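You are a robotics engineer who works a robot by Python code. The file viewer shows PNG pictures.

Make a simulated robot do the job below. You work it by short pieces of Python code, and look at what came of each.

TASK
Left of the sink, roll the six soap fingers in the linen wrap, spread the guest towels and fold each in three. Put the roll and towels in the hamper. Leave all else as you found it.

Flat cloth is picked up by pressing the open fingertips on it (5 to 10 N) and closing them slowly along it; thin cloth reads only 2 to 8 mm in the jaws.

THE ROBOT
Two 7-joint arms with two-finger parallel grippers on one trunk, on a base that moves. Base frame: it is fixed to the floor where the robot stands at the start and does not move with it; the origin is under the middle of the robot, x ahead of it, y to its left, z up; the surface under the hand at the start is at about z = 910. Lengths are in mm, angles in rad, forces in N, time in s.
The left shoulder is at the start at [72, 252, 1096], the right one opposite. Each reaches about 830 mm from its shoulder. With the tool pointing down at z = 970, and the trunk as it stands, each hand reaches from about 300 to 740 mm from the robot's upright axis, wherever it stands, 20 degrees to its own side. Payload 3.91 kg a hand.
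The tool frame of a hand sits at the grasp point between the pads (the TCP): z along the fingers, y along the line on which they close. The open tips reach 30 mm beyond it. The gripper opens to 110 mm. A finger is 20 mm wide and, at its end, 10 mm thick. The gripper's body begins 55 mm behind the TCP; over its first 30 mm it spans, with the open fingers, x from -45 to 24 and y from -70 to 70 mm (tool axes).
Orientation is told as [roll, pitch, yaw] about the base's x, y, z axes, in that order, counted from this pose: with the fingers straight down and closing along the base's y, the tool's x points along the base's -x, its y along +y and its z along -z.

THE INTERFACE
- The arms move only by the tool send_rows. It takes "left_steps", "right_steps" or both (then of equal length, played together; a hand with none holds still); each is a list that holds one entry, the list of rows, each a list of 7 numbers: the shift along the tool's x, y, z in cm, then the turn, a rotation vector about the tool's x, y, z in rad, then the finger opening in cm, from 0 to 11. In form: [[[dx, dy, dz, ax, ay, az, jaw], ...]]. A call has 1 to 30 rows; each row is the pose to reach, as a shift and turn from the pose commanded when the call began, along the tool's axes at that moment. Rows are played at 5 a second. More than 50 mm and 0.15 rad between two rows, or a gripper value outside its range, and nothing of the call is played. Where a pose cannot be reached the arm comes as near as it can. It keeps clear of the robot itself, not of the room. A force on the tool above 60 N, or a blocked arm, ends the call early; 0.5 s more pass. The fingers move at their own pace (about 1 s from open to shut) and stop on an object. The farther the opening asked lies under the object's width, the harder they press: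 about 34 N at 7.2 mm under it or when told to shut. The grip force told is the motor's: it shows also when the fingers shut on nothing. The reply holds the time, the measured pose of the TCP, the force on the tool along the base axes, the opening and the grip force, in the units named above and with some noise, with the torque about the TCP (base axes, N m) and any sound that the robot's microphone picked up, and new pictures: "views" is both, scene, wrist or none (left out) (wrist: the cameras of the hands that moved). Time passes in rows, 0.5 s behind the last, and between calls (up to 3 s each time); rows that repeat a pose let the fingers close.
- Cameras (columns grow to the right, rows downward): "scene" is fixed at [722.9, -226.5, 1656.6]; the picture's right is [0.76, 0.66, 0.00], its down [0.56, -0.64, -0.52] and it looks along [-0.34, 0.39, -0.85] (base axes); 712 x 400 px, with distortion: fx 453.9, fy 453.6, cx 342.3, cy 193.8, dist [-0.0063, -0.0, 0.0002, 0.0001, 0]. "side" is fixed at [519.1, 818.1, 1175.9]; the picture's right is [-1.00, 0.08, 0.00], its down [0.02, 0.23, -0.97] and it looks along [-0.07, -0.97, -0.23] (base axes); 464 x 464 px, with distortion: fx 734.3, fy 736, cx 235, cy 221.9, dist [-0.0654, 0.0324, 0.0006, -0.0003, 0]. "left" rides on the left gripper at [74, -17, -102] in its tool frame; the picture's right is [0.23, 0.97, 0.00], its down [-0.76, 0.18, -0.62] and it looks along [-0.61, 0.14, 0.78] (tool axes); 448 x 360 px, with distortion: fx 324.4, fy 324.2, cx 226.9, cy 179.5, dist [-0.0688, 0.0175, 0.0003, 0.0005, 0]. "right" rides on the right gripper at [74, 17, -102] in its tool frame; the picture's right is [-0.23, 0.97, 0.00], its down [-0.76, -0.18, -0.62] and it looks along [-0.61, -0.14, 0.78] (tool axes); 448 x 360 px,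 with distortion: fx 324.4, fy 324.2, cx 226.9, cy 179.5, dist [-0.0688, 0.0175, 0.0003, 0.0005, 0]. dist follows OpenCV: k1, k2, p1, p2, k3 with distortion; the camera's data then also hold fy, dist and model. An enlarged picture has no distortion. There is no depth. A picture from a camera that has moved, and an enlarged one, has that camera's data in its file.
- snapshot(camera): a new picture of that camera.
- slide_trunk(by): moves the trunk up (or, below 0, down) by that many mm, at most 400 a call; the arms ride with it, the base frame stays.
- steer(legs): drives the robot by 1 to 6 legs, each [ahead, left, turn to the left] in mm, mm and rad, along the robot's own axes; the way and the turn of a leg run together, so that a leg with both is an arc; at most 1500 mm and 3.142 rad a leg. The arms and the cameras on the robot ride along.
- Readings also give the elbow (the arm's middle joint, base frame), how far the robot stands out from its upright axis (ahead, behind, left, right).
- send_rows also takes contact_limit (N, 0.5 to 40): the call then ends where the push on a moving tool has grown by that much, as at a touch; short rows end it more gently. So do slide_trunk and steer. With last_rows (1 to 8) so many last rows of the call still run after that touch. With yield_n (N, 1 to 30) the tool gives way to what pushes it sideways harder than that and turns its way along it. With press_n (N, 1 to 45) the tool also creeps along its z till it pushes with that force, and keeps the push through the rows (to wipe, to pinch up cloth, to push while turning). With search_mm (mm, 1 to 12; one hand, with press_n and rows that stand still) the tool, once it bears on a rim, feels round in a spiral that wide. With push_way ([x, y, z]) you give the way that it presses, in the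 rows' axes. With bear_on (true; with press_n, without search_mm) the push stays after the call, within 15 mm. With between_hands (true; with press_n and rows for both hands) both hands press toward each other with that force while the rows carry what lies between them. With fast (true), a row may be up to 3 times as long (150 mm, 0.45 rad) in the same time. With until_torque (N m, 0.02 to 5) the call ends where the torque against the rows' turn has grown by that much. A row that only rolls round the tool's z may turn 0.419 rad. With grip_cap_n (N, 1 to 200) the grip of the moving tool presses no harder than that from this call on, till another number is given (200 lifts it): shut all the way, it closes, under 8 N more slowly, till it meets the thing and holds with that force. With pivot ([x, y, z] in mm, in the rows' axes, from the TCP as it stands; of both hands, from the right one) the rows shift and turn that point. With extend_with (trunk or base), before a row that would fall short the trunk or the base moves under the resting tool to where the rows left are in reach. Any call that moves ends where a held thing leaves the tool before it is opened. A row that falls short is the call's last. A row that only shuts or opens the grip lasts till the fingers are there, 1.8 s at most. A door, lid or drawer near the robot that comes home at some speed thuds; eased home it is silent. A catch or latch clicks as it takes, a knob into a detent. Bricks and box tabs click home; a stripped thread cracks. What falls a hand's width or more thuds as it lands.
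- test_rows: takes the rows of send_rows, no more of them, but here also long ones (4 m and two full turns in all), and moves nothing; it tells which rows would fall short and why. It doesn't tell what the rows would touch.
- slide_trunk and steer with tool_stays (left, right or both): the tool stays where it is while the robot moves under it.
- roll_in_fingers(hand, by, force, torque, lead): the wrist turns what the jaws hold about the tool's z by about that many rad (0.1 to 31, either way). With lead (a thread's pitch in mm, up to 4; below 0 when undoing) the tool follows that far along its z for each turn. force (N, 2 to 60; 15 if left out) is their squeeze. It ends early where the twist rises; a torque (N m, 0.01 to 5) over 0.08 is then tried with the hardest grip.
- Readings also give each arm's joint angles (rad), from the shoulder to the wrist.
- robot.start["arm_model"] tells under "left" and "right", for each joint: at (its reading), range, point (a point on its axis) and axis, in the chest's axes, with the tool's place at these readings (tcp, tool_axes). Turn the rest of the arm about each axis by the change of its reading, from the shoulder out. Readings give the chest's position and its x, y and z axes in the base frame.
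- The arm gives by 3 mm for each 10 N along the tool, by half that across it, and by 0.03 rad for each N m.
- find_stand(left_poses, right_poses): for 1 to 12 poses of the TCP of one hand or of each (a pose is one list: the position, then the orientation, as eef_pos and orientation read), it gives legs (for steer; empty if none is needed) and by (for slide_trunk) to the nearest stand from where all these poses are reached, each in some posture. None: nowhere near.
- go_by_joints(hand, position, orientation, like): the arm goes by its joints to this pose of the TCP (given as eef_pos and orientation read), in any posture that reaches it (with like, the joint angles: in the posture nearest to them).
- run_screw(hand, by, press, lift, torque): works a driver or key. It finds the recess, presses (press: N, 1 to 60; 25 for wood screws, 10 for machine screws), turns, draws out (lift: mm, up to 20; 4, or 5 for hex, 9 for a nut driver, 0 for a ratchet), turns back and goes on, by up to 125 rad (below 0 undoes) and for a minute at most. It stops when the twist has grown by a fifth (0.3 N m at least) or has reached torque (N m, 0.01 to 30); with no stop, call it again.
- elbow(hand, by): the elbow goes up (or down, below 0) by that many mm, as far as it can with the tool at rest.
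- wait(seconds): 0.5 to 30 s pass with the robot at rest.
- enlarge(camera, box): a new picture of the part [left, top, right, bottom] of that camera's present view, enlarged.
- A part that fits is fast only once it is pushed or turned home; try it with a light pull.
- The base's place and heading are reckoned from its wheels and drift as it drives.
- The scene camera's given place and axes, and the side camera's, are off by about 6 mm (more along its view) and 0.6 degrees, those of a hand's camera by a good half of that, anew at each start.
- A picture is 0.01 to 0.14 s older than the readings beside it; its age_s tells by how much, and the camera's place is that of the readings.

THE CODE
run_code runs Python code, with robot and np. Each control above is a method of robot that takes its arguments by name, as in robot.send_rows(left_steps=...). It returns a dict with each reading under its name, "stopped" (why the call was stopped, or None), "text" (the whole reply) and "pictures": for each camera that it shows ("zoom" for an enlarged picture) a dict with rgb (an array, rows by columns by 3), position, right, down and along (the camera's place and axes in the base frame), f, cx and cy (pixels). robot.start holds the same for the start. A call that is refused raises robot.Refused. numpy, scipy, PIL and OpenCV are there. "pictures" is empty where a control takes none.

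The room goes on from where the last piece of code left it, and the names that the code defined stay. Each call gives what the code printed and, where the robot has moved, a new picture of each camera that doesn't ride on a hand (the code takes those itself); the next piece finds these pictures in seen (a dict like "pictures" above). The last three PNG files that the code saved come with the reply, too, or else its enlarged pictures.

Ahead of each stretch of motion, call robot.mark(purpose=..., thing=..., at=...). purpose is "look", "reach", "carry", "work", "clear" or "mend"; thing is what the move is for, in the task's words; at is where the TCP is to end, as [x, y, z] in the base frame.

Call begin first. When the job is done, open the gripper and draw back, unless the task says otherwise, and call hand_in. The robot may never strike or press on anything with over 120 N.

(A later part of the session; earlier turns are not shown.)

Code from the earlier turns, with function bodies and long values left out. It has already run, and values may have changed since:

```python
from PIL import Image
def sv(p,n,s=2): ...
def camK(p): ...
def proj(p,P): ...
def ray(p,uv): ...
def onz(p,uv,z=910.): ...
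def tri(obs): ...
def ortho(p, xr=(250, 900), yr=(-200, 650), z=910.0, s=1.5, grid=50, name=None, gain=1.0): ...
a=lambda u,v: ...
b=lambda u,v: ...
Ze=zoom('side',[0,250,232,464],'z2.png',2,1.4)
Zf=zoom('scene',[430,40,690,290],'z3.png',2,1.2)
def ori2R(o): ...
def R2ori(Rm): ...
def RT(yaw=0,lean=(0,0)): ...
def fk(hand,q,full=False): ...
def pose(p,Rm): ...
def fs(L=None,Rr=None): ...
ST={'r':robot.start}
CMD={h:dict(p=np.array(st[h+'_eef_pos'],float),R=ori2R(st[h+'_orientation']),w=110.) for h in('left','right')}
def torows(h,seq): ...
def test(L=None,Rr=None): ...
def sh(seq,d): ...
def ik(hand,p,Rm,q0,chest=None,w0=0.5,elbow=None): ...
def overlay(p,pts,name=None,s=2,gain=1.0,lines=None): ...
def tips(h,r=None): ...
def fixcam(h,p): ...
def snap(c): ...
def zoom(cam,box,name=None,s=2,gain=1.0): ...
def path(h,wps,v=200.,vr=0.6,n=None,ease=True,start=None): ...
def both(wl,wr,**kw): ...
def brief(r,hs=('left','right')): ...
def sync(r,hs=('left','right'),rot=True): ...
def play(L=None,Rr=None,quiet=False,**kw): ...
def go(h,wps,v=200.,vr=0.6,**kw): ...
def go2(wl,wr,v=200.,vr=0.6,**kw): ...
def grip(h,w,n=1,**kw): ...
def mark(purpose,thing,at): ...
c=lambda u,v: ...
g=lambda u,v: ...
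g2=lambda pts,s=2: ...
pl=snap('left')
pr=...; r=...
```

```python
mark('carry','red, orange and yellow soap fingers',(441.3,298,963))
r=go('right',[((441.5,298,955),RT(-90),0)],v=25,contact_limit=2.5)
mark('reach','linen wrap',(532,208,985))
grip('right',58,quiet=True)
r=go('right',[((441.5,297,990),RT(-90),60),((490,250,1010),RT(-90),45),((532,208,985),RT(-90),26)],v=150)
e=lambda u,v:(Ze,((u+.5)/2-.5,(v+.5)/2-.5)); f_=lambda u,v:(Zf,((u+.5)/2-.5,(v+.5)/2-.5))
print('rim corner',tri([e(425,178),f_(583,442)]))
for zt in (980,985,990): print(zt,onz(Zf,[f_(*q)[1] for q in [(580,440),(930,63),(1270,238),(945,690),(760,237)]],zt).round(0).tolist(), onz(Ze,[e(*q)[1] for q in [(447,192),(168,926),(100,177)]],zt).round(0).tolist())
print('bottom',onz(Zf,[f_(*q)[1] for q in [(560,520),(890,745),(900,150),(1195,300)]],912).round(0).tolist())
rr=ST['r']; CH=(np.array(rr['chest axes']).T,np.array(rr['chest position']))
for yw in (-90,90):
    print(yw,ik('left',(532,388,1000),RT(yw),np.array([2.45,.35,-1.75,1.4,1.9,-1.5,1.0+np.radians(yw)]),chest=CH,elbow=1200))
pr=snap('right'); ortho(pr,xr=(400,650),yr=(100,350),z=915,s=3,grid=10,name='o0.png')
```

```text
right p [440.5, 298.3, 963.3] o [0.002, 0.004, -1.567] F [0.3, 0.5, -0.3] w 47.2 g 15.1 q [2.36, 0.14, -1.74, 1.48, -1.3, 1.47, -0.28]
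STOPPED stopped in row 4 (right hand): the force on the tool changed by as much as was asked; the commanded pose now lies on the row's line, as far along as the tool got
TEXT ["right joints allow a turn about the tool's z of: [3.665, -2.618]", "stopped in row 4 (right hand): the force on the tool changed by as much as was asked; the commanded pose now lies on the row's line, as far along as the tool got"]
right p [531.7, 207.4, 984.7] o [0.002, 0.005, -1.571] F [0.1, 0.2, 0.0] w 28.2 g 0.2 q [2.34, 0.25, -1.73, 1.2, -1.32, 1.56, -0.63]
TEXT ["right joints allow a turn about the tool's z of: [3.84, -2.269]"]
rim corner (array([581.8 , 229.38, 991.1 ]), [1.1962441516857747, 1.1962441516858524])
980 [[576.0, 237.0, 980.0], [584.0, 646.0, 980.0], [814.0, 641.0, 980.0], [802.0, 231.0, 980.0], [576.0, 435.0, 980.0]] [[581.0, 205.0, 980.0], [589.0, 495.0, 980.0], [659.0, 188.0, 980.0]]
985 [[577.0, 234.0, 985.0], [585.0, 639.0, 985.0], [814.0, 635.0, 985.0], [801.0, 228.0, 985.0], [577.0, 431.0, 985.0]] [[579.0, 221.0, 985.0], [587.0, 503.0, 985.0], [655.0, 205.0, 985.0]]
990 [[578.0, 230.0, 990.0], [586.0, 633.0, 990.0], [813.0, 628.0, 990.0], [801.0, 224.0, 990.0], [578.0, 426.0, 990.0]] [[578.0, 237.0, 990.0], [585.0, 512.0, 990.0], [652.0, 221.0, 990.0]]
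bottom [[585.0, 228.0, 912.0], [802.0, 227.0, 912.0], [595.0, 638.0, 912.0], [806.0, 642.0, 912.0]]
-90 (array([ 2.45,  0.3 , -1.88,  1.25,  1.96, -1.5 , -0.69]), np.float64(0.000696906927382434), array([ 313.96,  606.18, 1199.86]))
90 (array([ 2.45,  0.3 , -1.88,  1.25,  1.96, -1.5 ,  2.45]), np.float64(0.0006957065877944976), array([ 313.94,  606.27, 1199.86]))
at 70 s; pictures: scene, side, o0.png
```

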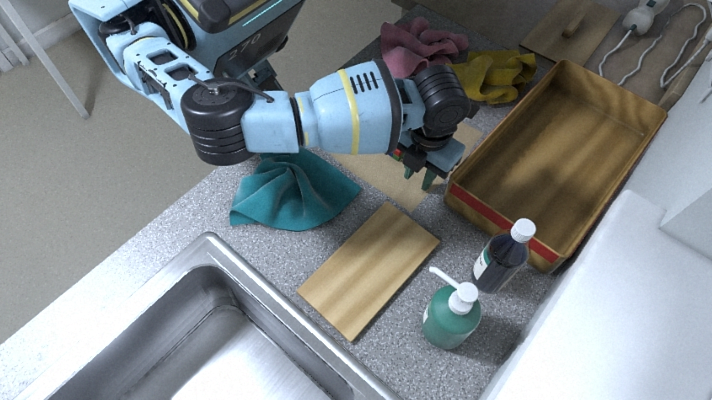

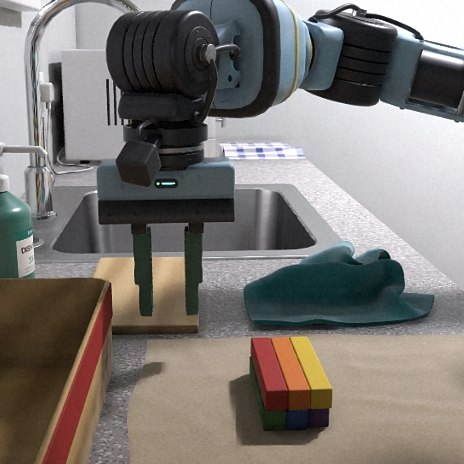

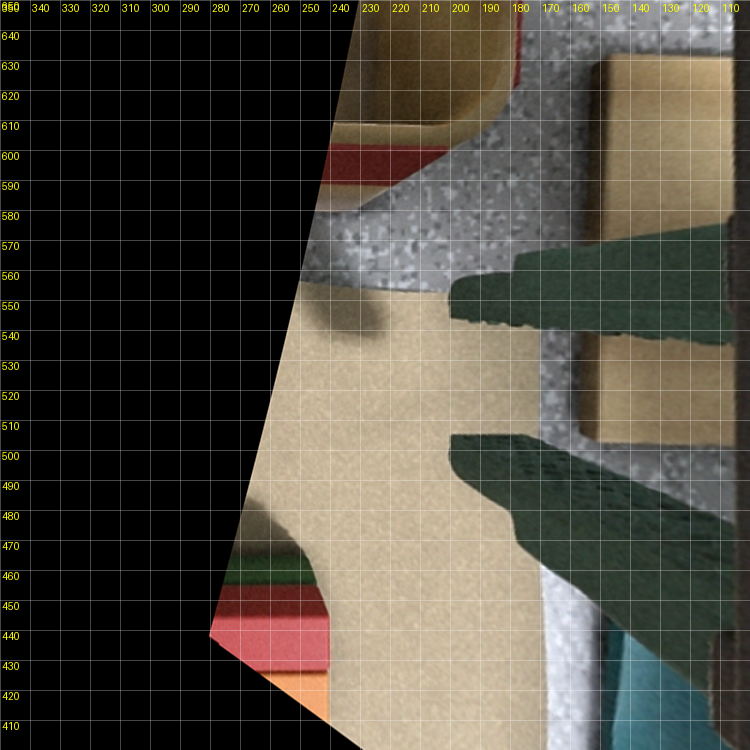

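```python
def ony(p,uv,y):
    c_,D=ray(p,uv); t=(y-c_[1])/D[:,1]; return c_+D*t[:,None]
print(ony(seen['side'],[(146,316),(192,316)],217), ony(seen['side'],[(99,222),(235,221)],231))
q0=np.array(ST['r']['left_joint angles'])
tg=(490,420,1090)
q1,e_,el=ik('left',tg,RT(-70),np.array([2.5,.5,-1.75,1.5,1.9,-1.5,-0.3]),chest=CH,elbow=1240); print(q1,e_,el)
for t in np.linspace(0,1,11):
    P,Q,pts,_=fk('left',q0+(q1-q0)*t,True); print(round(t,1),CH[0]@P+CH[1],(CH[0]@Q)[:,2],'elbow',CH[0]@pts[3]+CH[1])
```

```text
[[550.57 217.   952.68]
 [510.94 217.   951.61]] [[ 585.61  231.   1039.67]
 [ 474.65  231.   1038.53]]
[ 2.6   0.43 -1.79  1.38  2.01 -1.66 -0.3 ] 0.0004996082793857521 [ 284.17  646.43 1239.94]
0.0 [ 296.06  521.42 1155.19] [-0. -0. -1.] elbow [ 114.35  767.41 1306.98]
0.1 [ 307.69  602.99 1171.5 ] [ 0.08 -0.14 -0.99] elbow [  57.01  810.21 1274.94]
0.2 [ 310.46  671.19 1163.04] [ 0.16 -0.29 -0.94] elbow [  21.21  842.29 1221.92]
0.3 [ 319.43  711.97 1132.83] [ 0.19 -0.46 -0.87] elbow [  14.03  861.48 1159.5 ]
0.4 [ 343.03  717.05 1093.95] [ 0.18 -0.6  -0.78] elbow [  36.61  866.47 1101.48]
0.5 [ 378.83  686.27 1061.61] [ 0.11 -0.69 -0.71] elbow [  83.7   856.94 1060.83]
0.6 [ 416.51  627.8  1044.79] [-0.   -0.72 -0.69] elbow [ 144.87  833.7  1046.74]
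0.7 [ 445.8   556.23 1043.06] [-0.11 -0.67 -0.74] elbow [ 206.86  798.47 1062.68]
0.8 [ 463.71  488.69 1050.53] [-0.17 -0.52 -0.84] elbow [ 256.69  753.66 1105.94]
0.9 [ 475.81  440.32 1064.12] [-0.13 -0.29 -0.95] elbow [ 284.28  702.05 1168.66]
1.0 [ 489.97  420.   1090.  ] [-0. -0. -1.] elbow [ 284.17  646.43 1239.94]
at 70 s; pictures: none, as the robot has not moved
```

```python
zoom('scene',[250,0,420,96],'z1.png',2,1.4)
pl=snap('left'); ortho(pl,xr=(100,700),yr=(400,1100),z=905,s=1.5,name='o0.png')
print(proj(seen['scene'],[(150,690,905),(50,690,905),(0,690,905),(100,850,905),(0,690,500),(0,690,0),(-300,690,0)]))
```

```text
[[405.8   -2.59]
 [376.25 -17.68]
 [362.08 -24.9 ]
 [425.57 -36.61]
 [357.81  82.29]
 [354.54 164.26]
 [305.53 129.86]]
at 70 s; pictures: z1.png, o0.png
```

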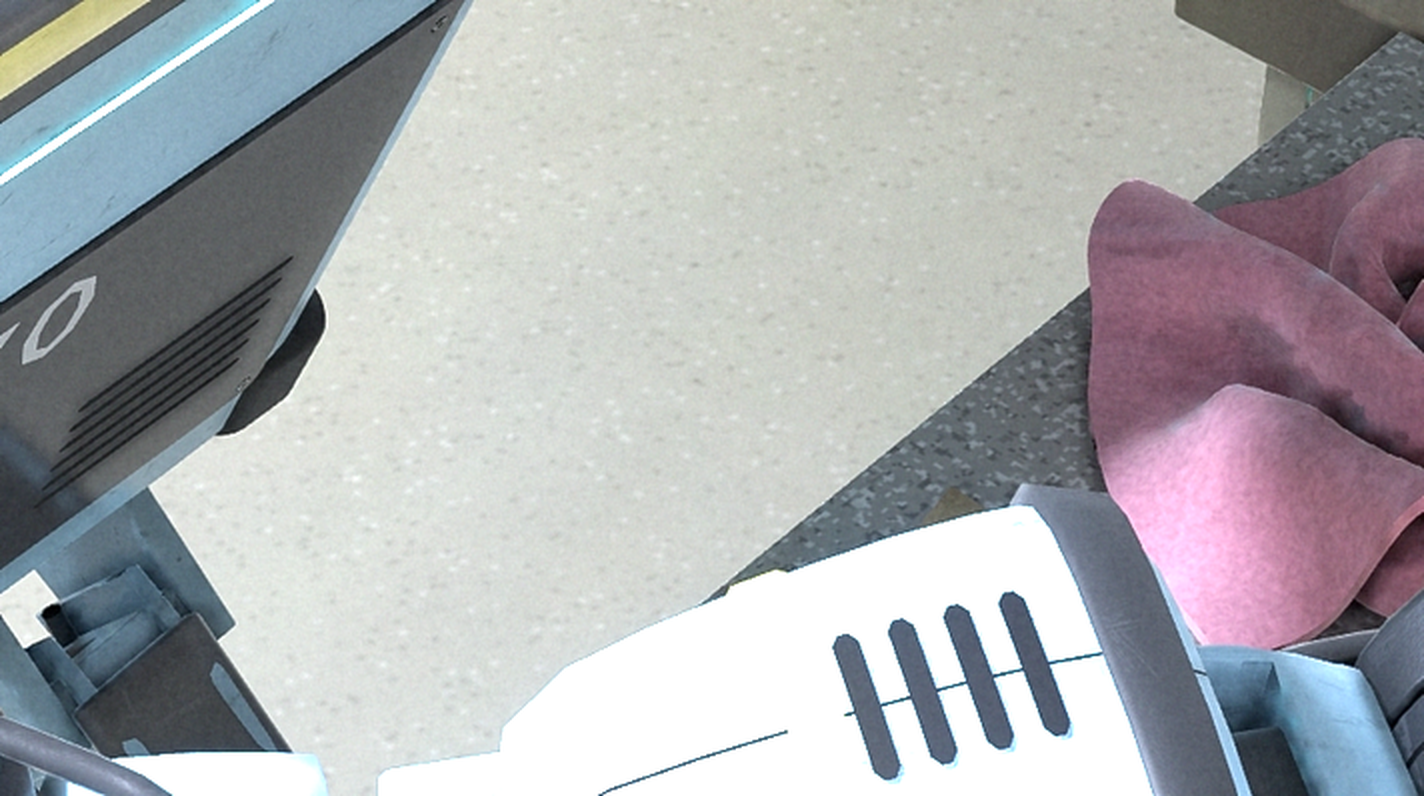

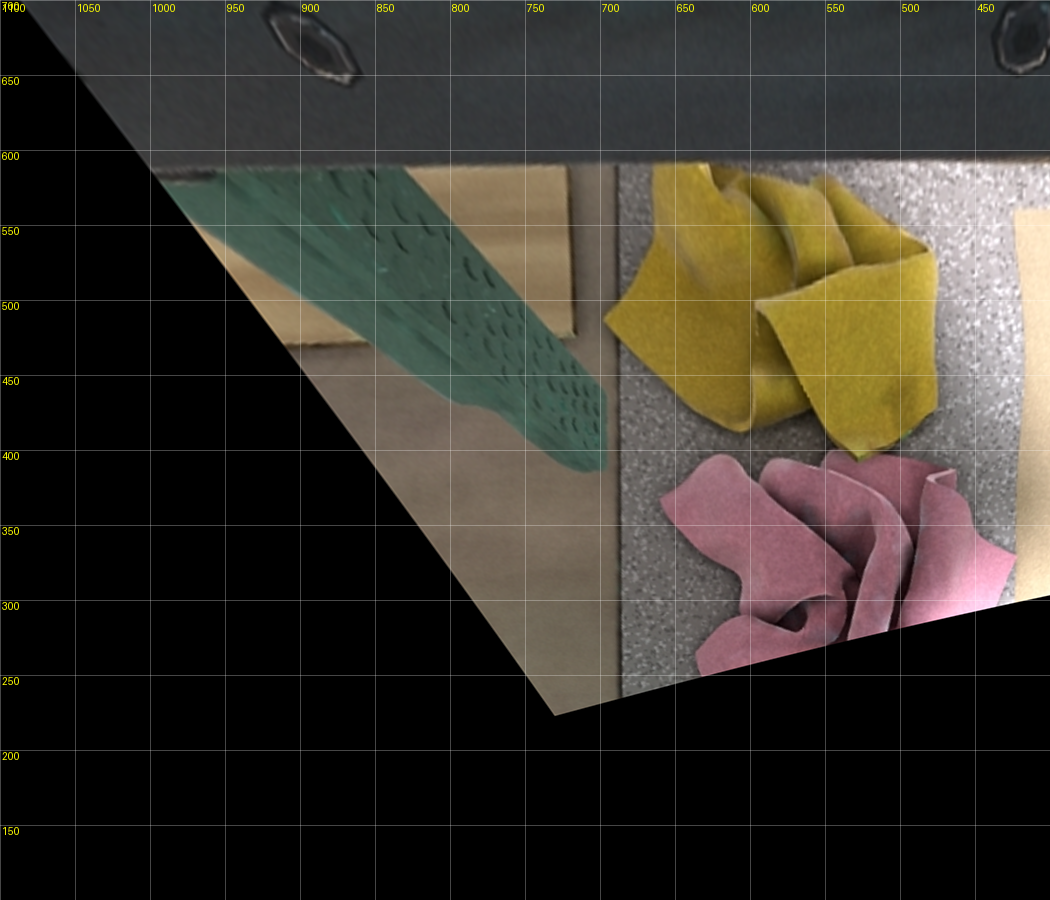

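```python
mark('reach','linen wrap',(532,388,985))
r=robot.go_by_joints(hand='left',position=[490.,420.,1090.],orientation=[float(x) for x in R2ori(RT(-70))],like=[float(x) for x in q1]); sync(r,('left',)); brief(r,('left',)); print(r['left_elbow'],r['chest position'])
print(test([((532,388,985),RT(-90),26),((532,388,943),RT(-90),26),((460,388,990),RT(-90,(-20,0)),0),((410,388,975),RT(-90,(-35,0)),0)],[((532,208,985),RT(-90),26),((532,208,943),RT(-90),26),((460,208,990),RT(-90,(-20,0)),0),((410,208,975),RT(-90,(-35,0)),0)]))
```

```text
left p [489.5, 420.1, 1089.3] o [0.002, 0.003, -1.218] F [0.1, -0.3, -0.4] w 110.0 g 0.1 q [2.63, 0.43, -1.84, 1.39, 2.04, -1.63, -0.31]
[281.1, 645.1, 1247.2] [-12.3, 281.8, 1104.9]
every row is in reach
at 76 s; pictures: scene, side
```

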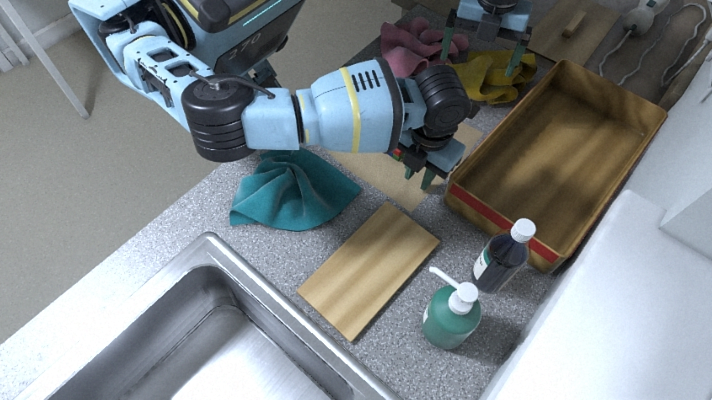

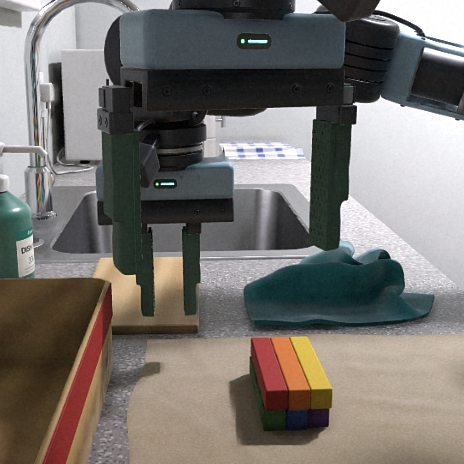

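```python
r=go('left',[((530,388,985),RT(-90),28)],v=150)
pl=snap('left'); ortho(pl,xr=(400,650),yr=(250,500),z=915,s=3,grid=10,name='o0.png')
```

```text
left p [530.8, 387.3, 985.9] o [-0.006, -0.002, -1.571] F [0.0, 0.1, -0.3] w 27.7 g 0.2 q [2.42, 0.31, -1.86, 1.26, 1.92, -1.5, -0.68]
TEXT ["left joints allow a turn about the tool's z of: [2.269, -3.84]"]
at 77 s; pictures: scene, side, o0.png
```

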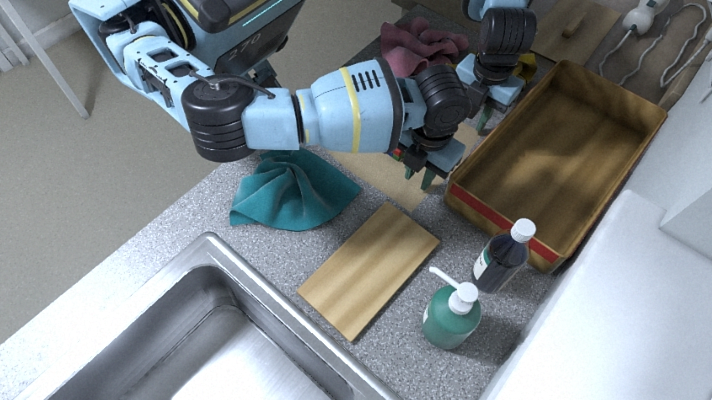

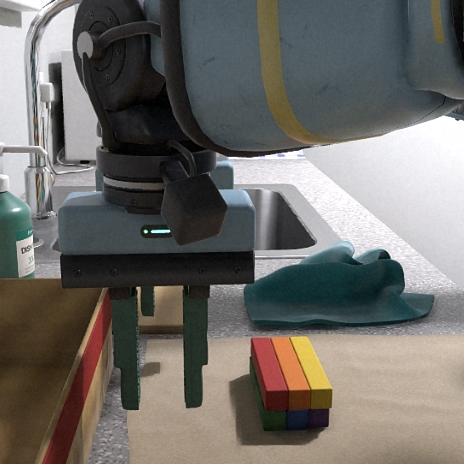

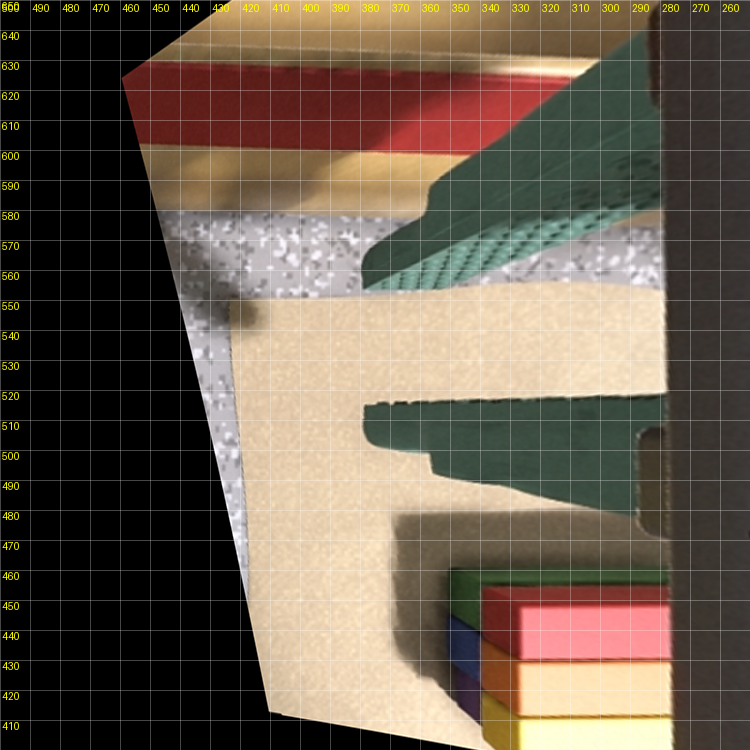

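```python
mark('reach','linen wrap',(531,298,944))
Rm=RT(-90)
go2([((530,388,949),Rm,28)],[((531.5,208,949),Rm,28)],v=100,quiet=True)
def pinch(hs,press=7,ws=None,shift=None,pre=3,**kw):
    """press the open tips on the cloth and close slowly; shift: per hand, base vector added over the closing"""
    S={}
    for h in hs:
        c=CMD[h]; w0=c['w']; n=max(3,int(round(w0/5.5))); sv_=np.array((shift or {}).get(h,(0,0,0)),float)
        n=kw.get('n',n) if len(hs)==1 else max(3,int(round(max(CMD[k]['w'] for k in hs)/5.5)))
        S[h]=[(c['p'].copy(),c['R'],w0)]*pre+[(c['p']+sv_*(i/n),c['R'],w0*(1-i/n)) for i in range(1,n+1)]
        S[h]+= [S[h][-1]]*2
    return play(S.get('left'),S.get('right'),press_n=press,grip_cap_n=kw.get('cap',200))
r=play([(CMD['left']['p'],Rm,28)]*4,[(CMD['right']['p'],Rm,28)]*4,press_n=7)
```

```text
left p [529.5, 387.3, 939.8] o [-0.004, -0.002, -1.571] F [-0.6, -1.0, 4.9] w 27.7 g 0.0 q [2.34, 0.32, -1.87, 1.3, 1.86, -1.43, -0.65]
right p [531.9, 208.4, 944.4] o [0.002, 0.0, -1.573] F [0.5, -0.6, 6.5] w 28.2 g 0.1 q [2.29, 0.25, -1.78, 1.23, -1.34, 1.49, -0.62]
TEXT ["left joints allow a turn about the tool's z of: [2.269, -3.84]", "right joints allow a turn about the tool's z of: [3.665, -2.269]"]
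at 80 s; pictures: scene, side
```

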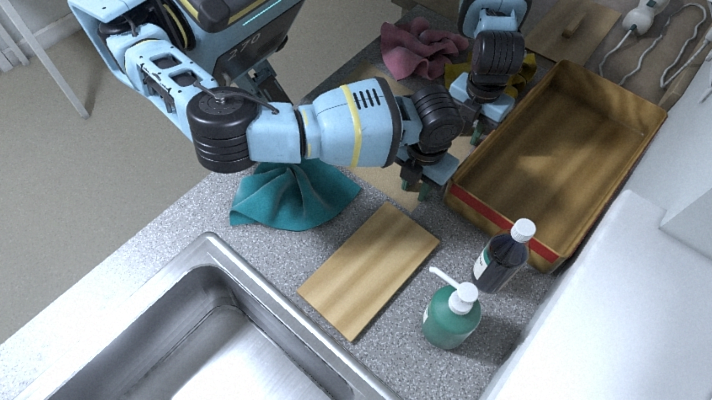

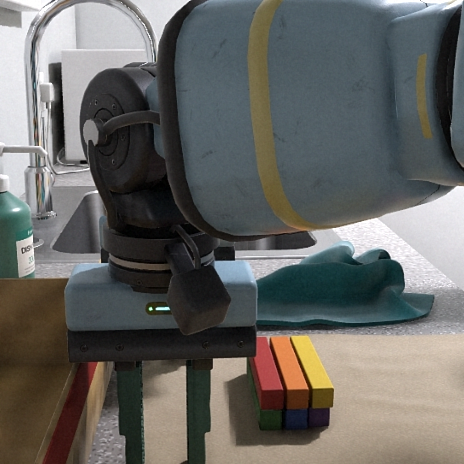

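```python
print(ST['r']['left_torque'],ST['r']['right_torque'])
mark('work','linen wrap',(520,298,944))
r=pinch(('left','right'),press=7,shift={'left':(-10,0,0),'right':(-10,0,0)},pre=2)
pl=snap('left'); pr=snap('right')
def side_by_side(ps,name,s=1.5,gain=1.0):
    ims=[overlay(p,None,s=s,gain=gain) for p in ps]
    W=Image.new('RGB',(sum(i.width for i in ims),max(i.height for i in ims))); x=0
    for im in ims: W.paste(im,(x,0)); x+=im.width
    W.save(name)
side_by_side([pl,pr],'z1.png',s=1.7)
```

```text
[0.06, 0.02, 0.01] [0.0, -0.05, -0.02]
left p [520.3, 386.8, 939.9] o [0.007, -0.003, -1.576] F [1.7, -0.3, 6.8] w 1.6 g 33.9 q [2.35, 0.35, -1.87, 1.36, 1.85, -1.41, -0.62]
right p [521.7, 209.1, 944.4] o [0.009, 0.002, -1.57] F [2.0, 0.5, 6.9] w 1.9 g 17.8 q [2.3, 0.27, -1.78, 1.29, -1.35, 1.48, -0.58]
TEXT ["left joints allow a turn about the tool's z of: [2.269, -3.84]", "right joints allow a turn about the tool's z of: [3.665, -2.443]"]
at 82 s; pictures: scene, side, z1.png
```

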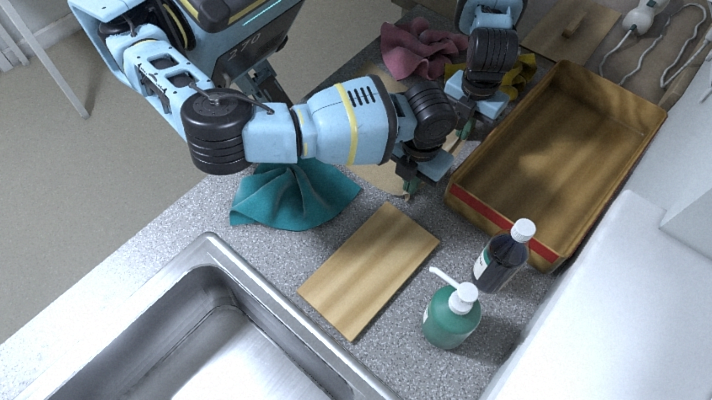

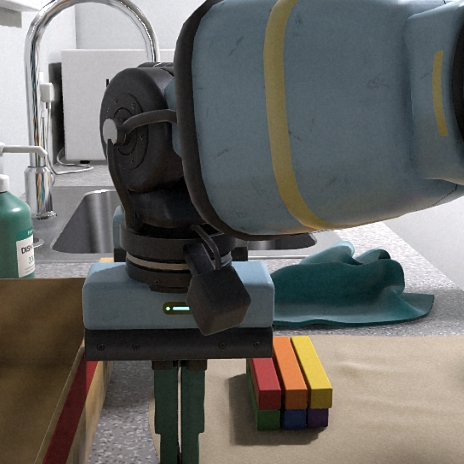

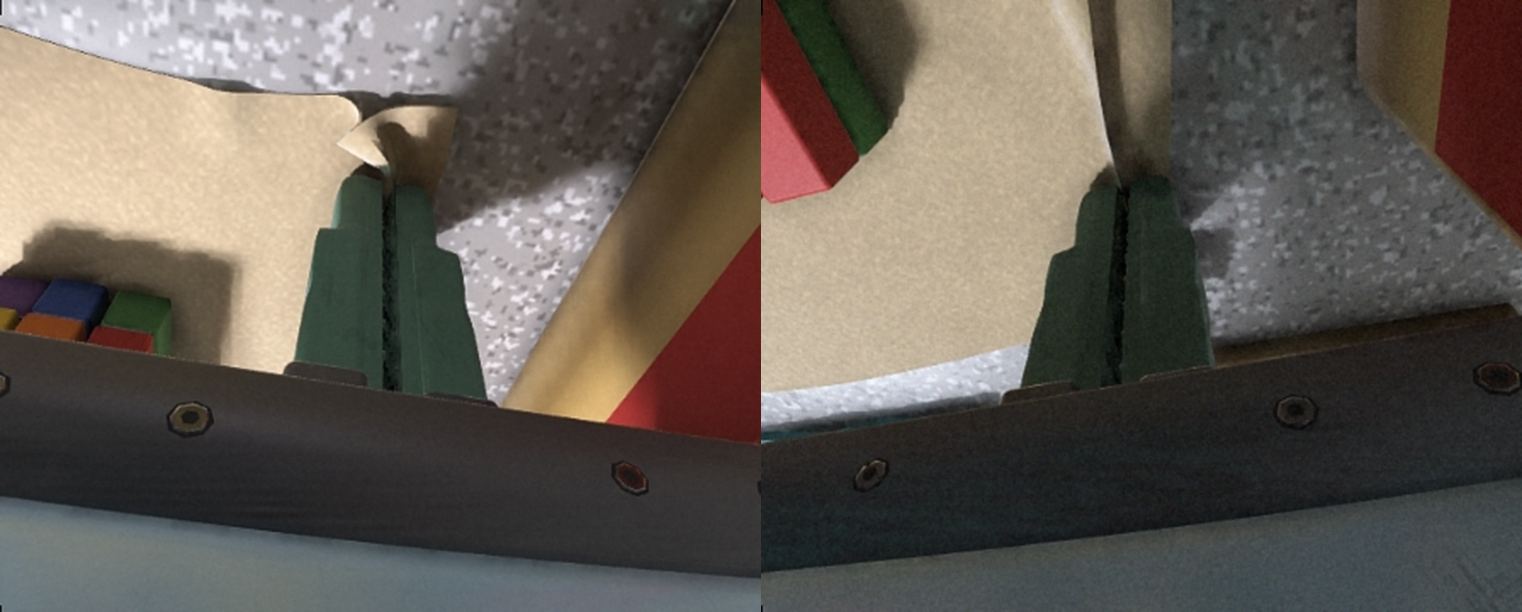

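```python
Z0={'left':910.,'right':914.4}
def tp(h,x,y,hh,Rm,w=0):
    """pose from the fingertips' place: x, y, height over the counter"""
    return (np.array([x,y,Z0[h]+hh])-Rm[:,2]*30,Rm,w)
def lane(h,y,pts,yaw=-90): return [tp(h,x,y,hh,RT(yaw,(ln,0)),w) for x,hh,ln,w in pts]
pts=[(516,16,0,0),(503,37,-8,0),(482,50,-18,0),(460,51,-28,0),(443,40,-35,0)]
mark('work','linen wrap',tp('right',443,208,40,RT(-90,(-35,0)))[0])
r=go2(lane('left',387,pts),lane('right',209,pts),v=80,vr=0.4)
pl=snap('left'); pr=snap('right'); side_by_side([pl,pr],'z1.png',s=1.7)
zoom('side',[150,264,400,464],'z2.png',2,1.2)
```

```text
left p [425.4, 387.2, 971.6] o [0.609, -0.004, -1.576] F [-0.2, -0.9, -0.8] w 1.6 g 33.9 q [2.57, 0.54, -1.96, 2.2, 1.19, -1.27, 0.17]
right p [425.4, 208.0, 975.6] o [0.609, 0.0, -1.571] F [0.8, 1.0, -0.5] w 1.9 g 17.9 q [2.51, 0.45, -1.87, 2.14, -1.94, 1.35, 0.18]
TEXT ["left joints allow a turn about the tool's z of: [3.316, -3.316]", "right joints allow a turn about the tool's z of: [3.142, -3.316]"]
at 84 s; pictures: scene, side, z1.png, z2.png
```

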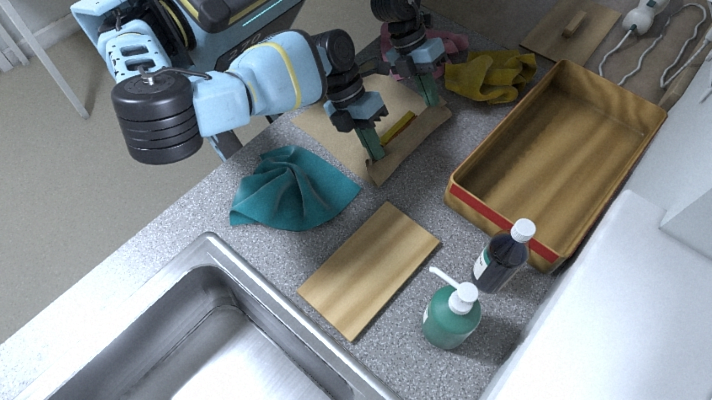

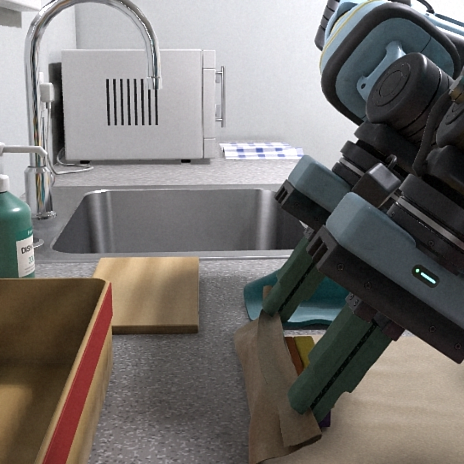

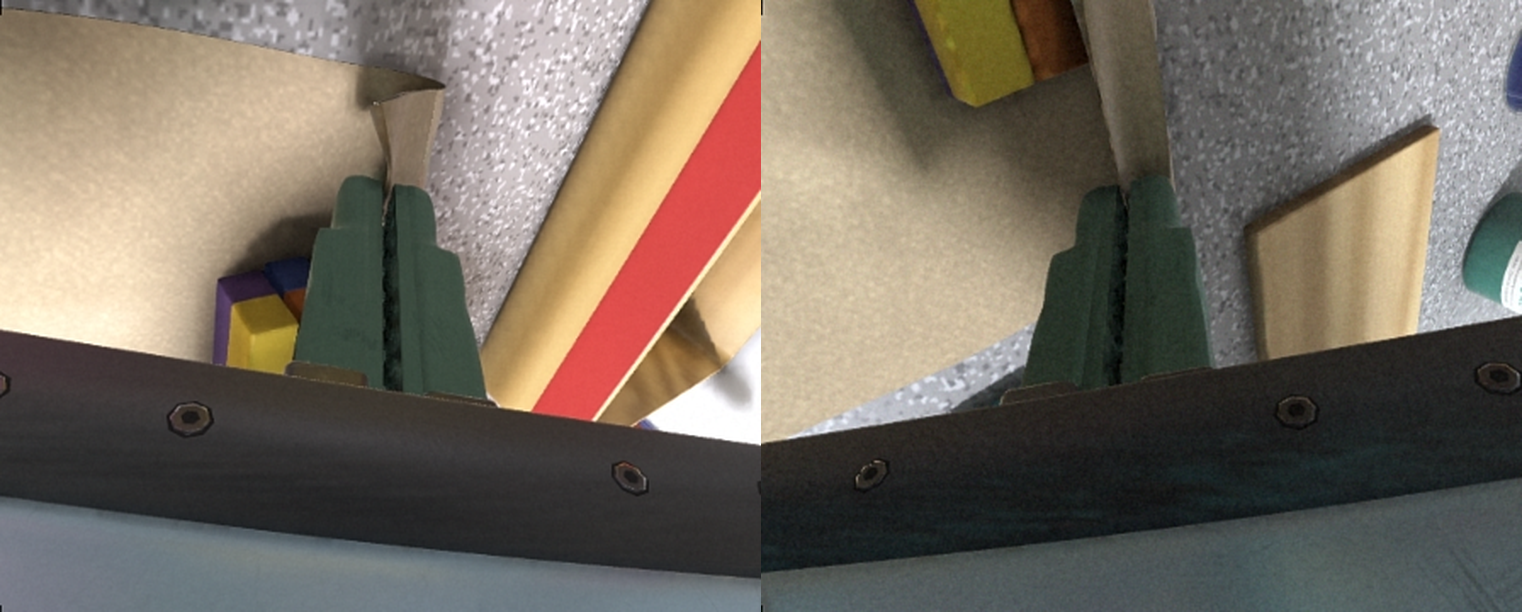

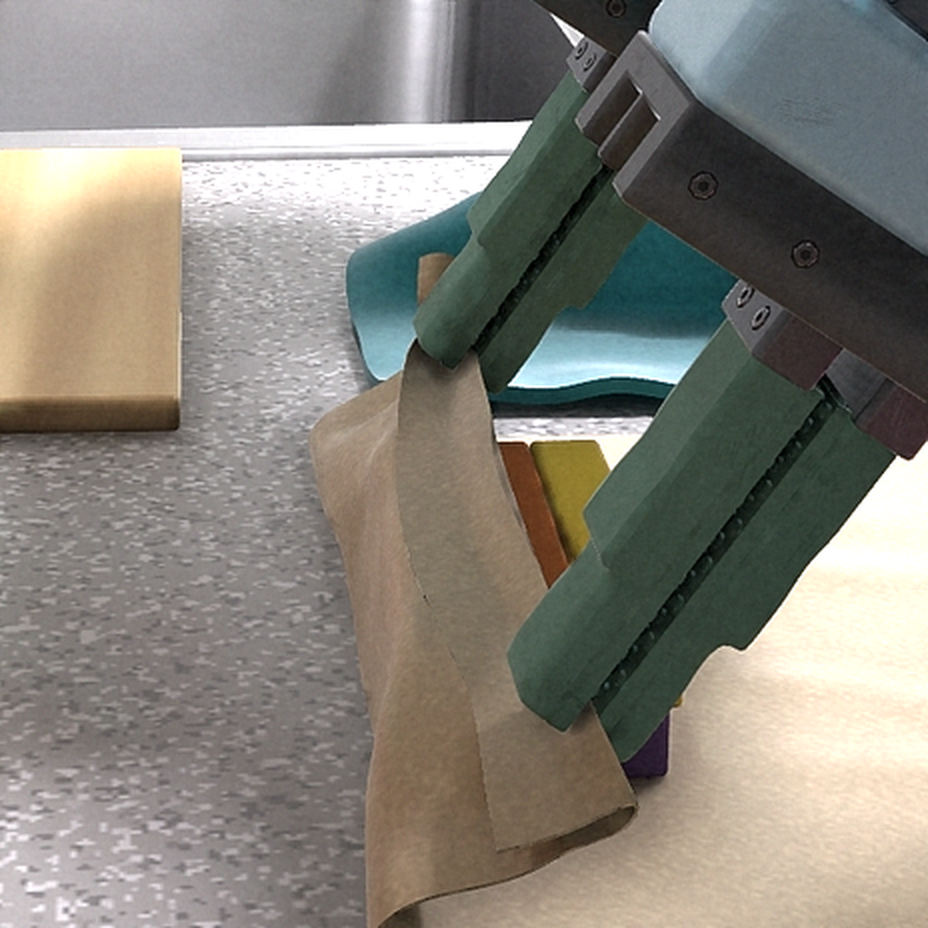

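```python
pts=[(435,35,-35,0)]
go2(lane('left',387,pts),lane('right',209,pts),v=40,quiet=True)
mark('clear','linen wrap',tp('right',380,208,75,RT(-90,(-20,0)))[0])
play(lane('left',387,[(435,36,-35,12),(432,39,-35,22)]),lane('right',209,[(435,36,-35,12),(432,39,-35,22)]),quiet=True)
pts=[(410,48,-33,26),(380,70,-20,28)]
r=go2(lane('left',387,pts),lane('right',209,pts),v=80,vr=0.5)
pl=snap('left'); pr=snap('right'); side_by_side([pl,pr],'z1.png',s=1.7)
zoom('side',[150,264,400,464],'z2.png',2,1.2)
zoom('scene',[330,70,490,200],'z3.png',2,1.2)
```

```text
left p [369.4, 387.9, 1004.9] o [0.353, -0.005, -1.574] F [-0.1, -0.1, -0.5] w 28.6 g 0.0 q [2.64, 0.57, -1.84, 2.2, 1.6, -1.34, 0.04]
right p [369.3, 208.4, 1009.5] o [0.349, 0.001, -1.567] F [0.5, -0.1, -0.4] w 25.9 g 0.1 q [2.56, 0.48, -1.74, 2.14, -1.54, 1.42, 0.08]
TEXT ["left joints allow a turn about the tool's z of: [2.967, -2.967]", "right joints allow a turn about the tool's z of: [2.967, -2.967]"]
at 87 s; pictures: scene, side, z1.png, z2.png, z3.png
```

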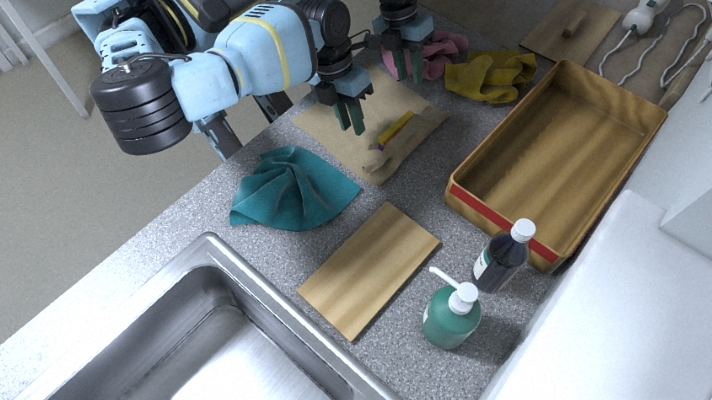

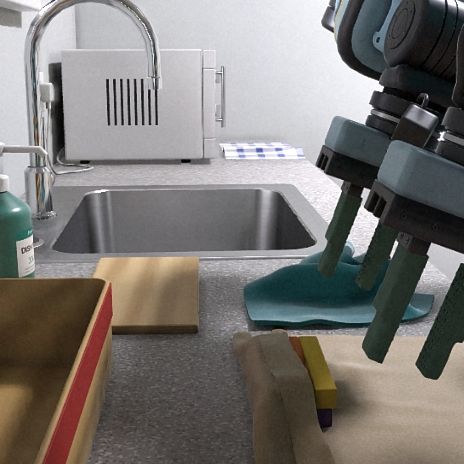

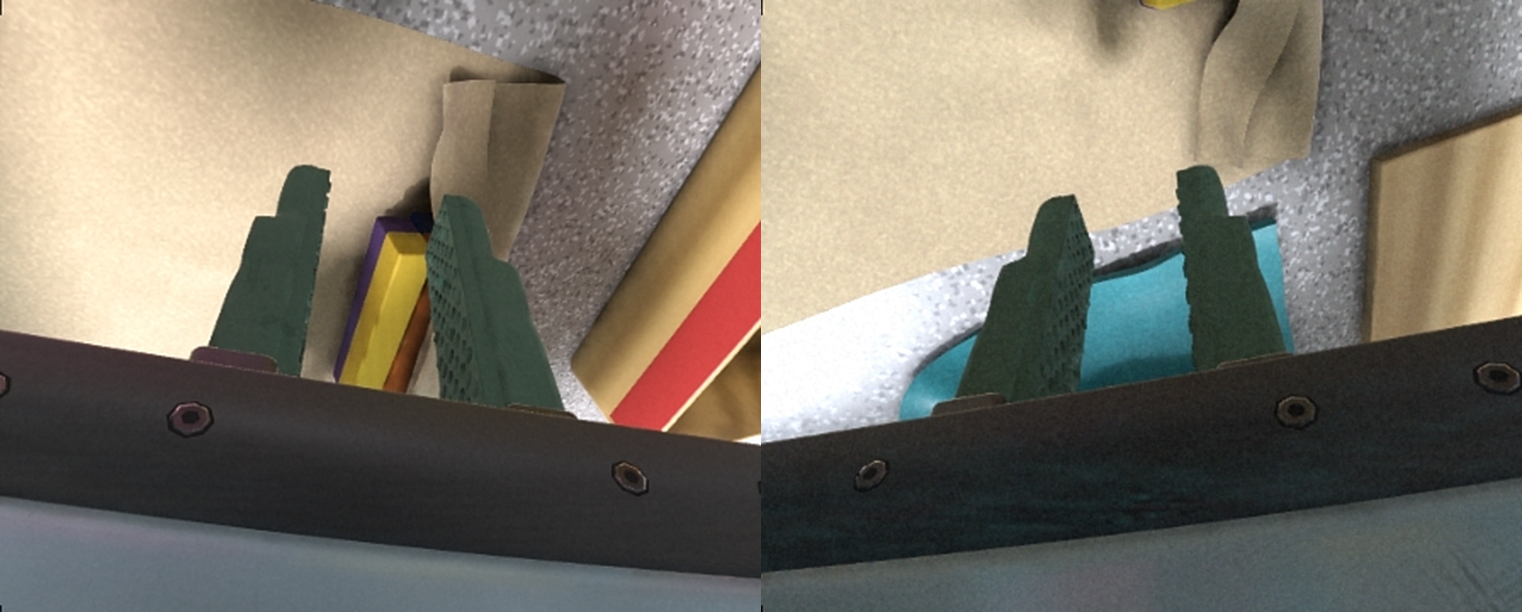

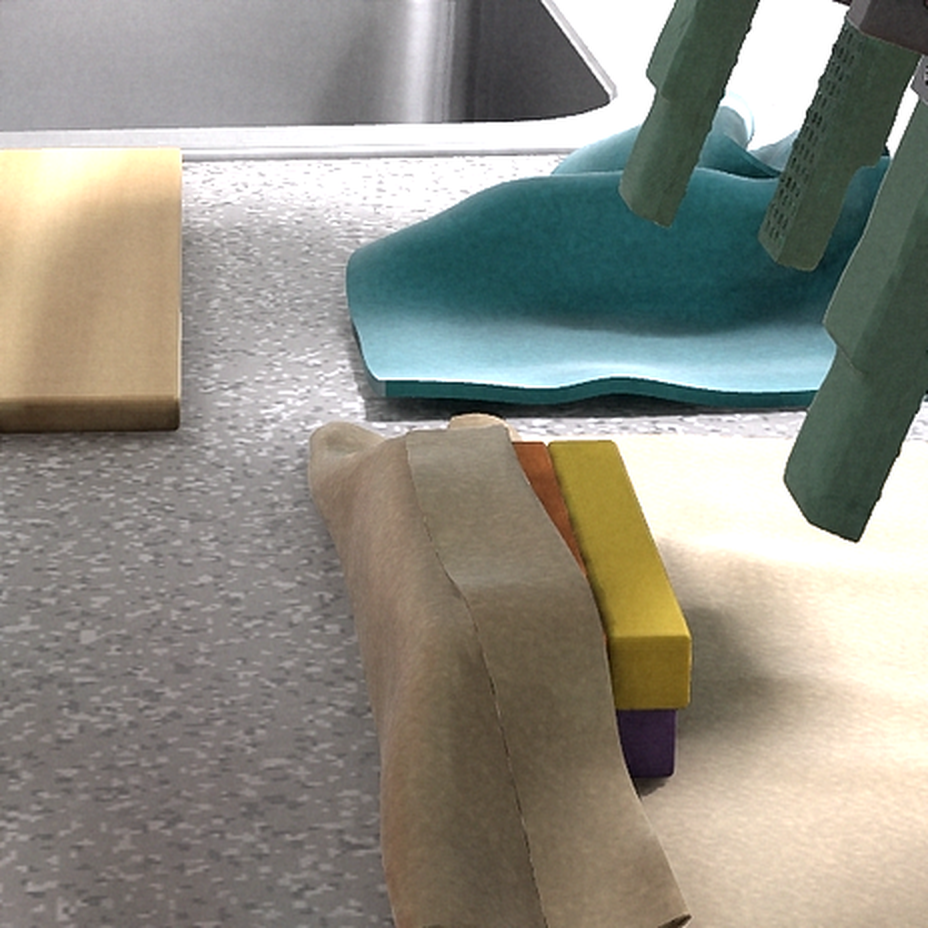

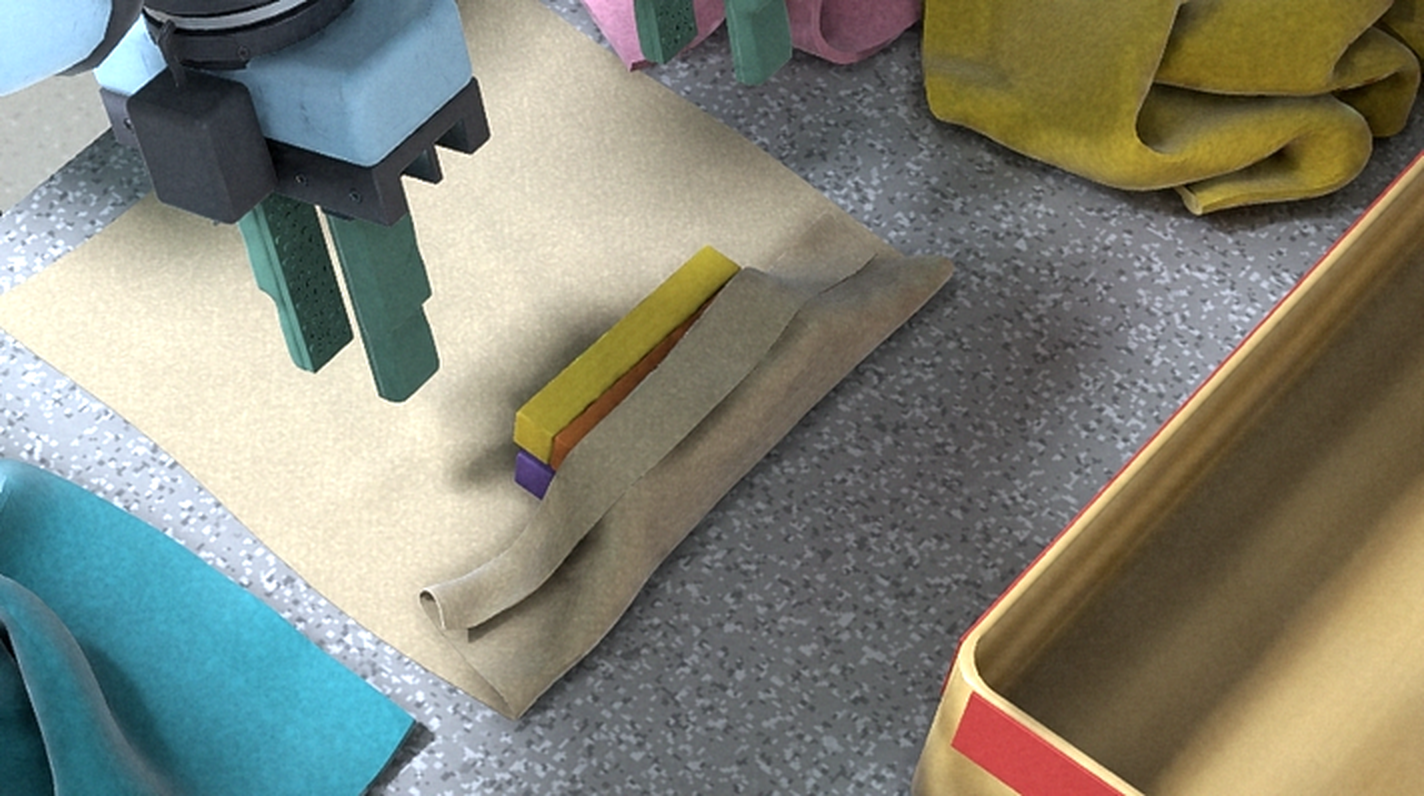

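```python
Zs=zoom('scene',[330,70,490,200]); Zd=zoom('side',[150,264,400,464])
s_=lambda u,v:(Zs,((u+.5)/2-.5,(v+.5)/2-.5)); d_=lambda u,v:(Zd,((u+.5)/2-.5,(v+.5)/2-.5))
print('yellow corner +y near',tri([s_(708,245),d_(690,635)])); print('yellow -y near',tri([s_(515,412),d_(607,442)]))
print('free edge',onz(Zs,[s_(*q)[1] for q in [(650,470),(720,400),(800,305)]],947))
print('fold',onz(Zs,[s_(*q)[1] for q in [(555,465),(650,375),(745,268)]],947))
print('side edge',onz(Zd,[d_(*q)[1] for q in [(407,433),(420,510),(455,582),(505,428),(585,578)]],947))
ortho(seen['scene'],xr=(180,600),yr=(100,480),s=2.5,z=912,grid=20,name='o0.png',gain=1.1)
pl=snap('left'); ortho(pl,xr=(300,600),yr=(200,480),s=3,z=943,grid=20,name='o1.png')
```

```text
yellow corner +y near (array([410.25, 347.52, 943.47]), [1.322195510853776, 1.322195510853699])
yellow -y near (array([406.99, 248.08, 943.2 ]), [2.641024445480371, 2.6410244454803395])
free edge [[453.2  256.2  947.  ]
 [453.15 293.93 947.  ]
 [449.31 343.92 947.  ]]
fold [[428.96 237.83 947.  ]
 [429.62 287.31 947.  ]
 [425.87 345.04 947.  ]]
side edge [[455.54 251.34 947.  ]
 [457.46 294.05 947.  ]
 [454.55 329.36 947.  ]
 [433.15 250.03 947.  ]
 [428.75 329.48 947.  ]]
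at 87 s; pictures: o0.png, o1.png
```

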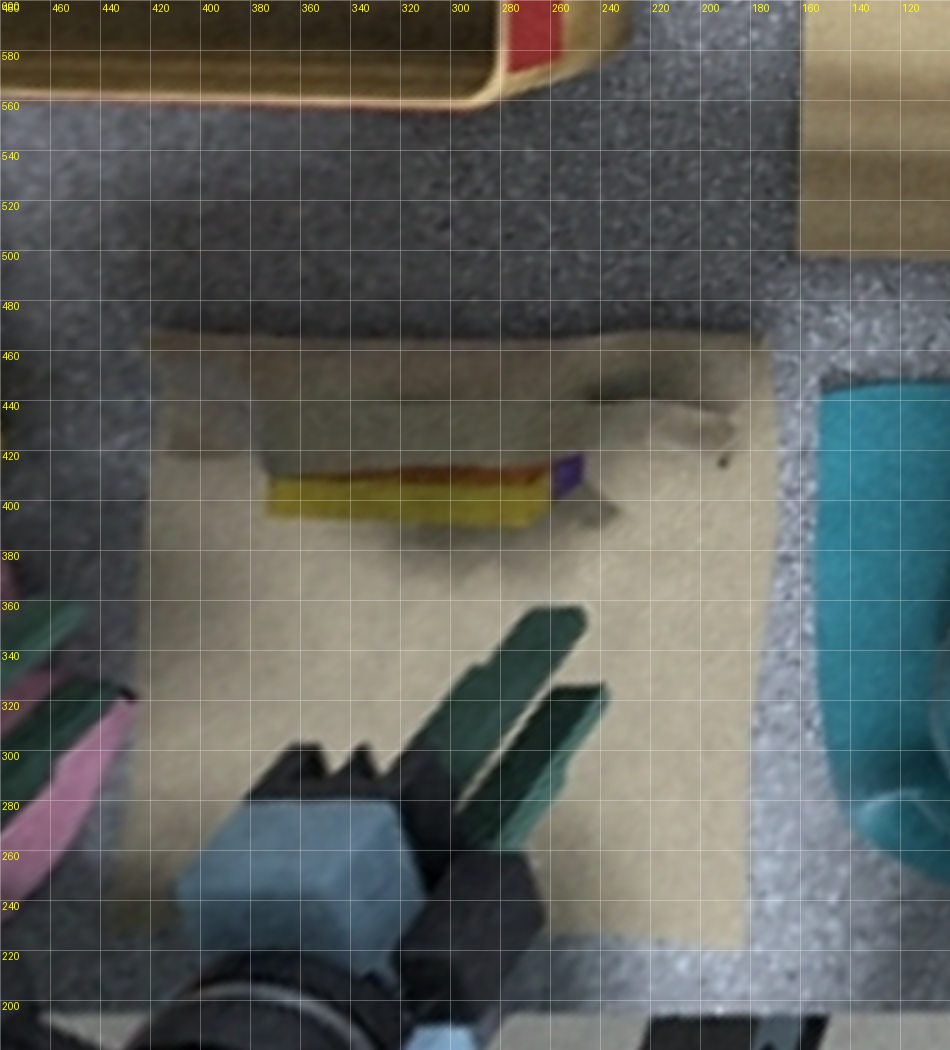

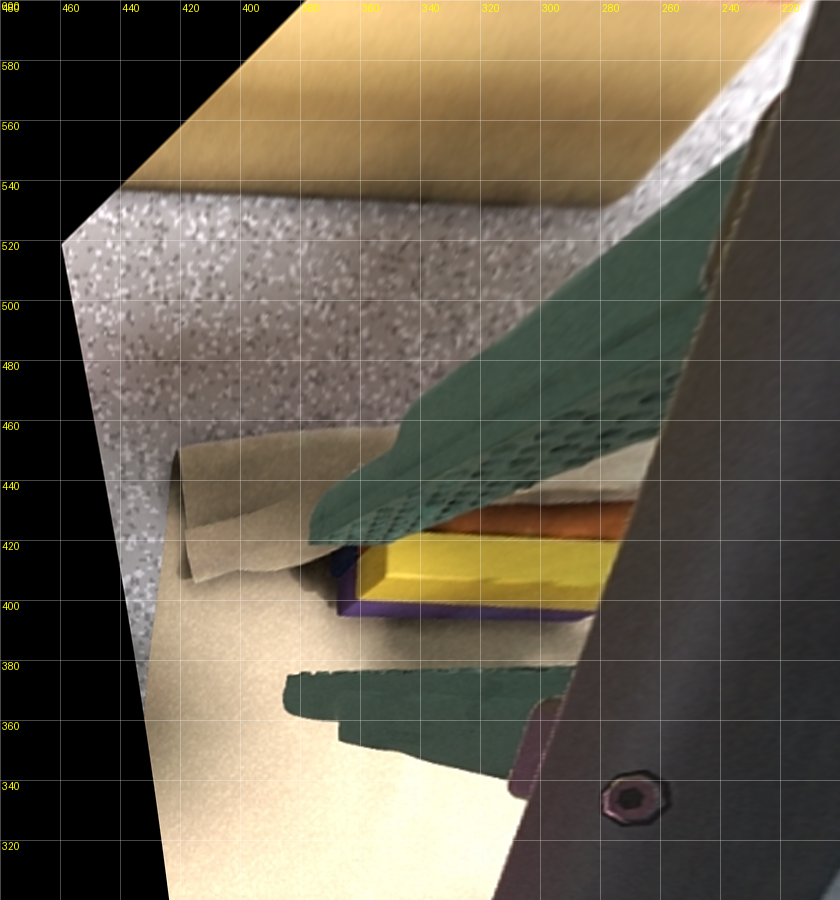

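```python
Rk=RT(0,(-30,0))
def edge(x,hh,w=58): return (np.array([x,297,Z0['right']+hh])-Rk@np.array([10,0,30.]),Rk,w)
wl=[((300,405,1020),RT(-90,(-8,0)),28),((255,400,1000),RT(-90),28)]
wr=[((410,250,1025),RT(-45,(-25,0)),45),edge(451,50)]
print(test(wl+[wl[-1]]*2,wr+[edge(451,33),edge(400,33)]))
```

```text
every row is in reach
at 87 s; pictures: scene, side
```

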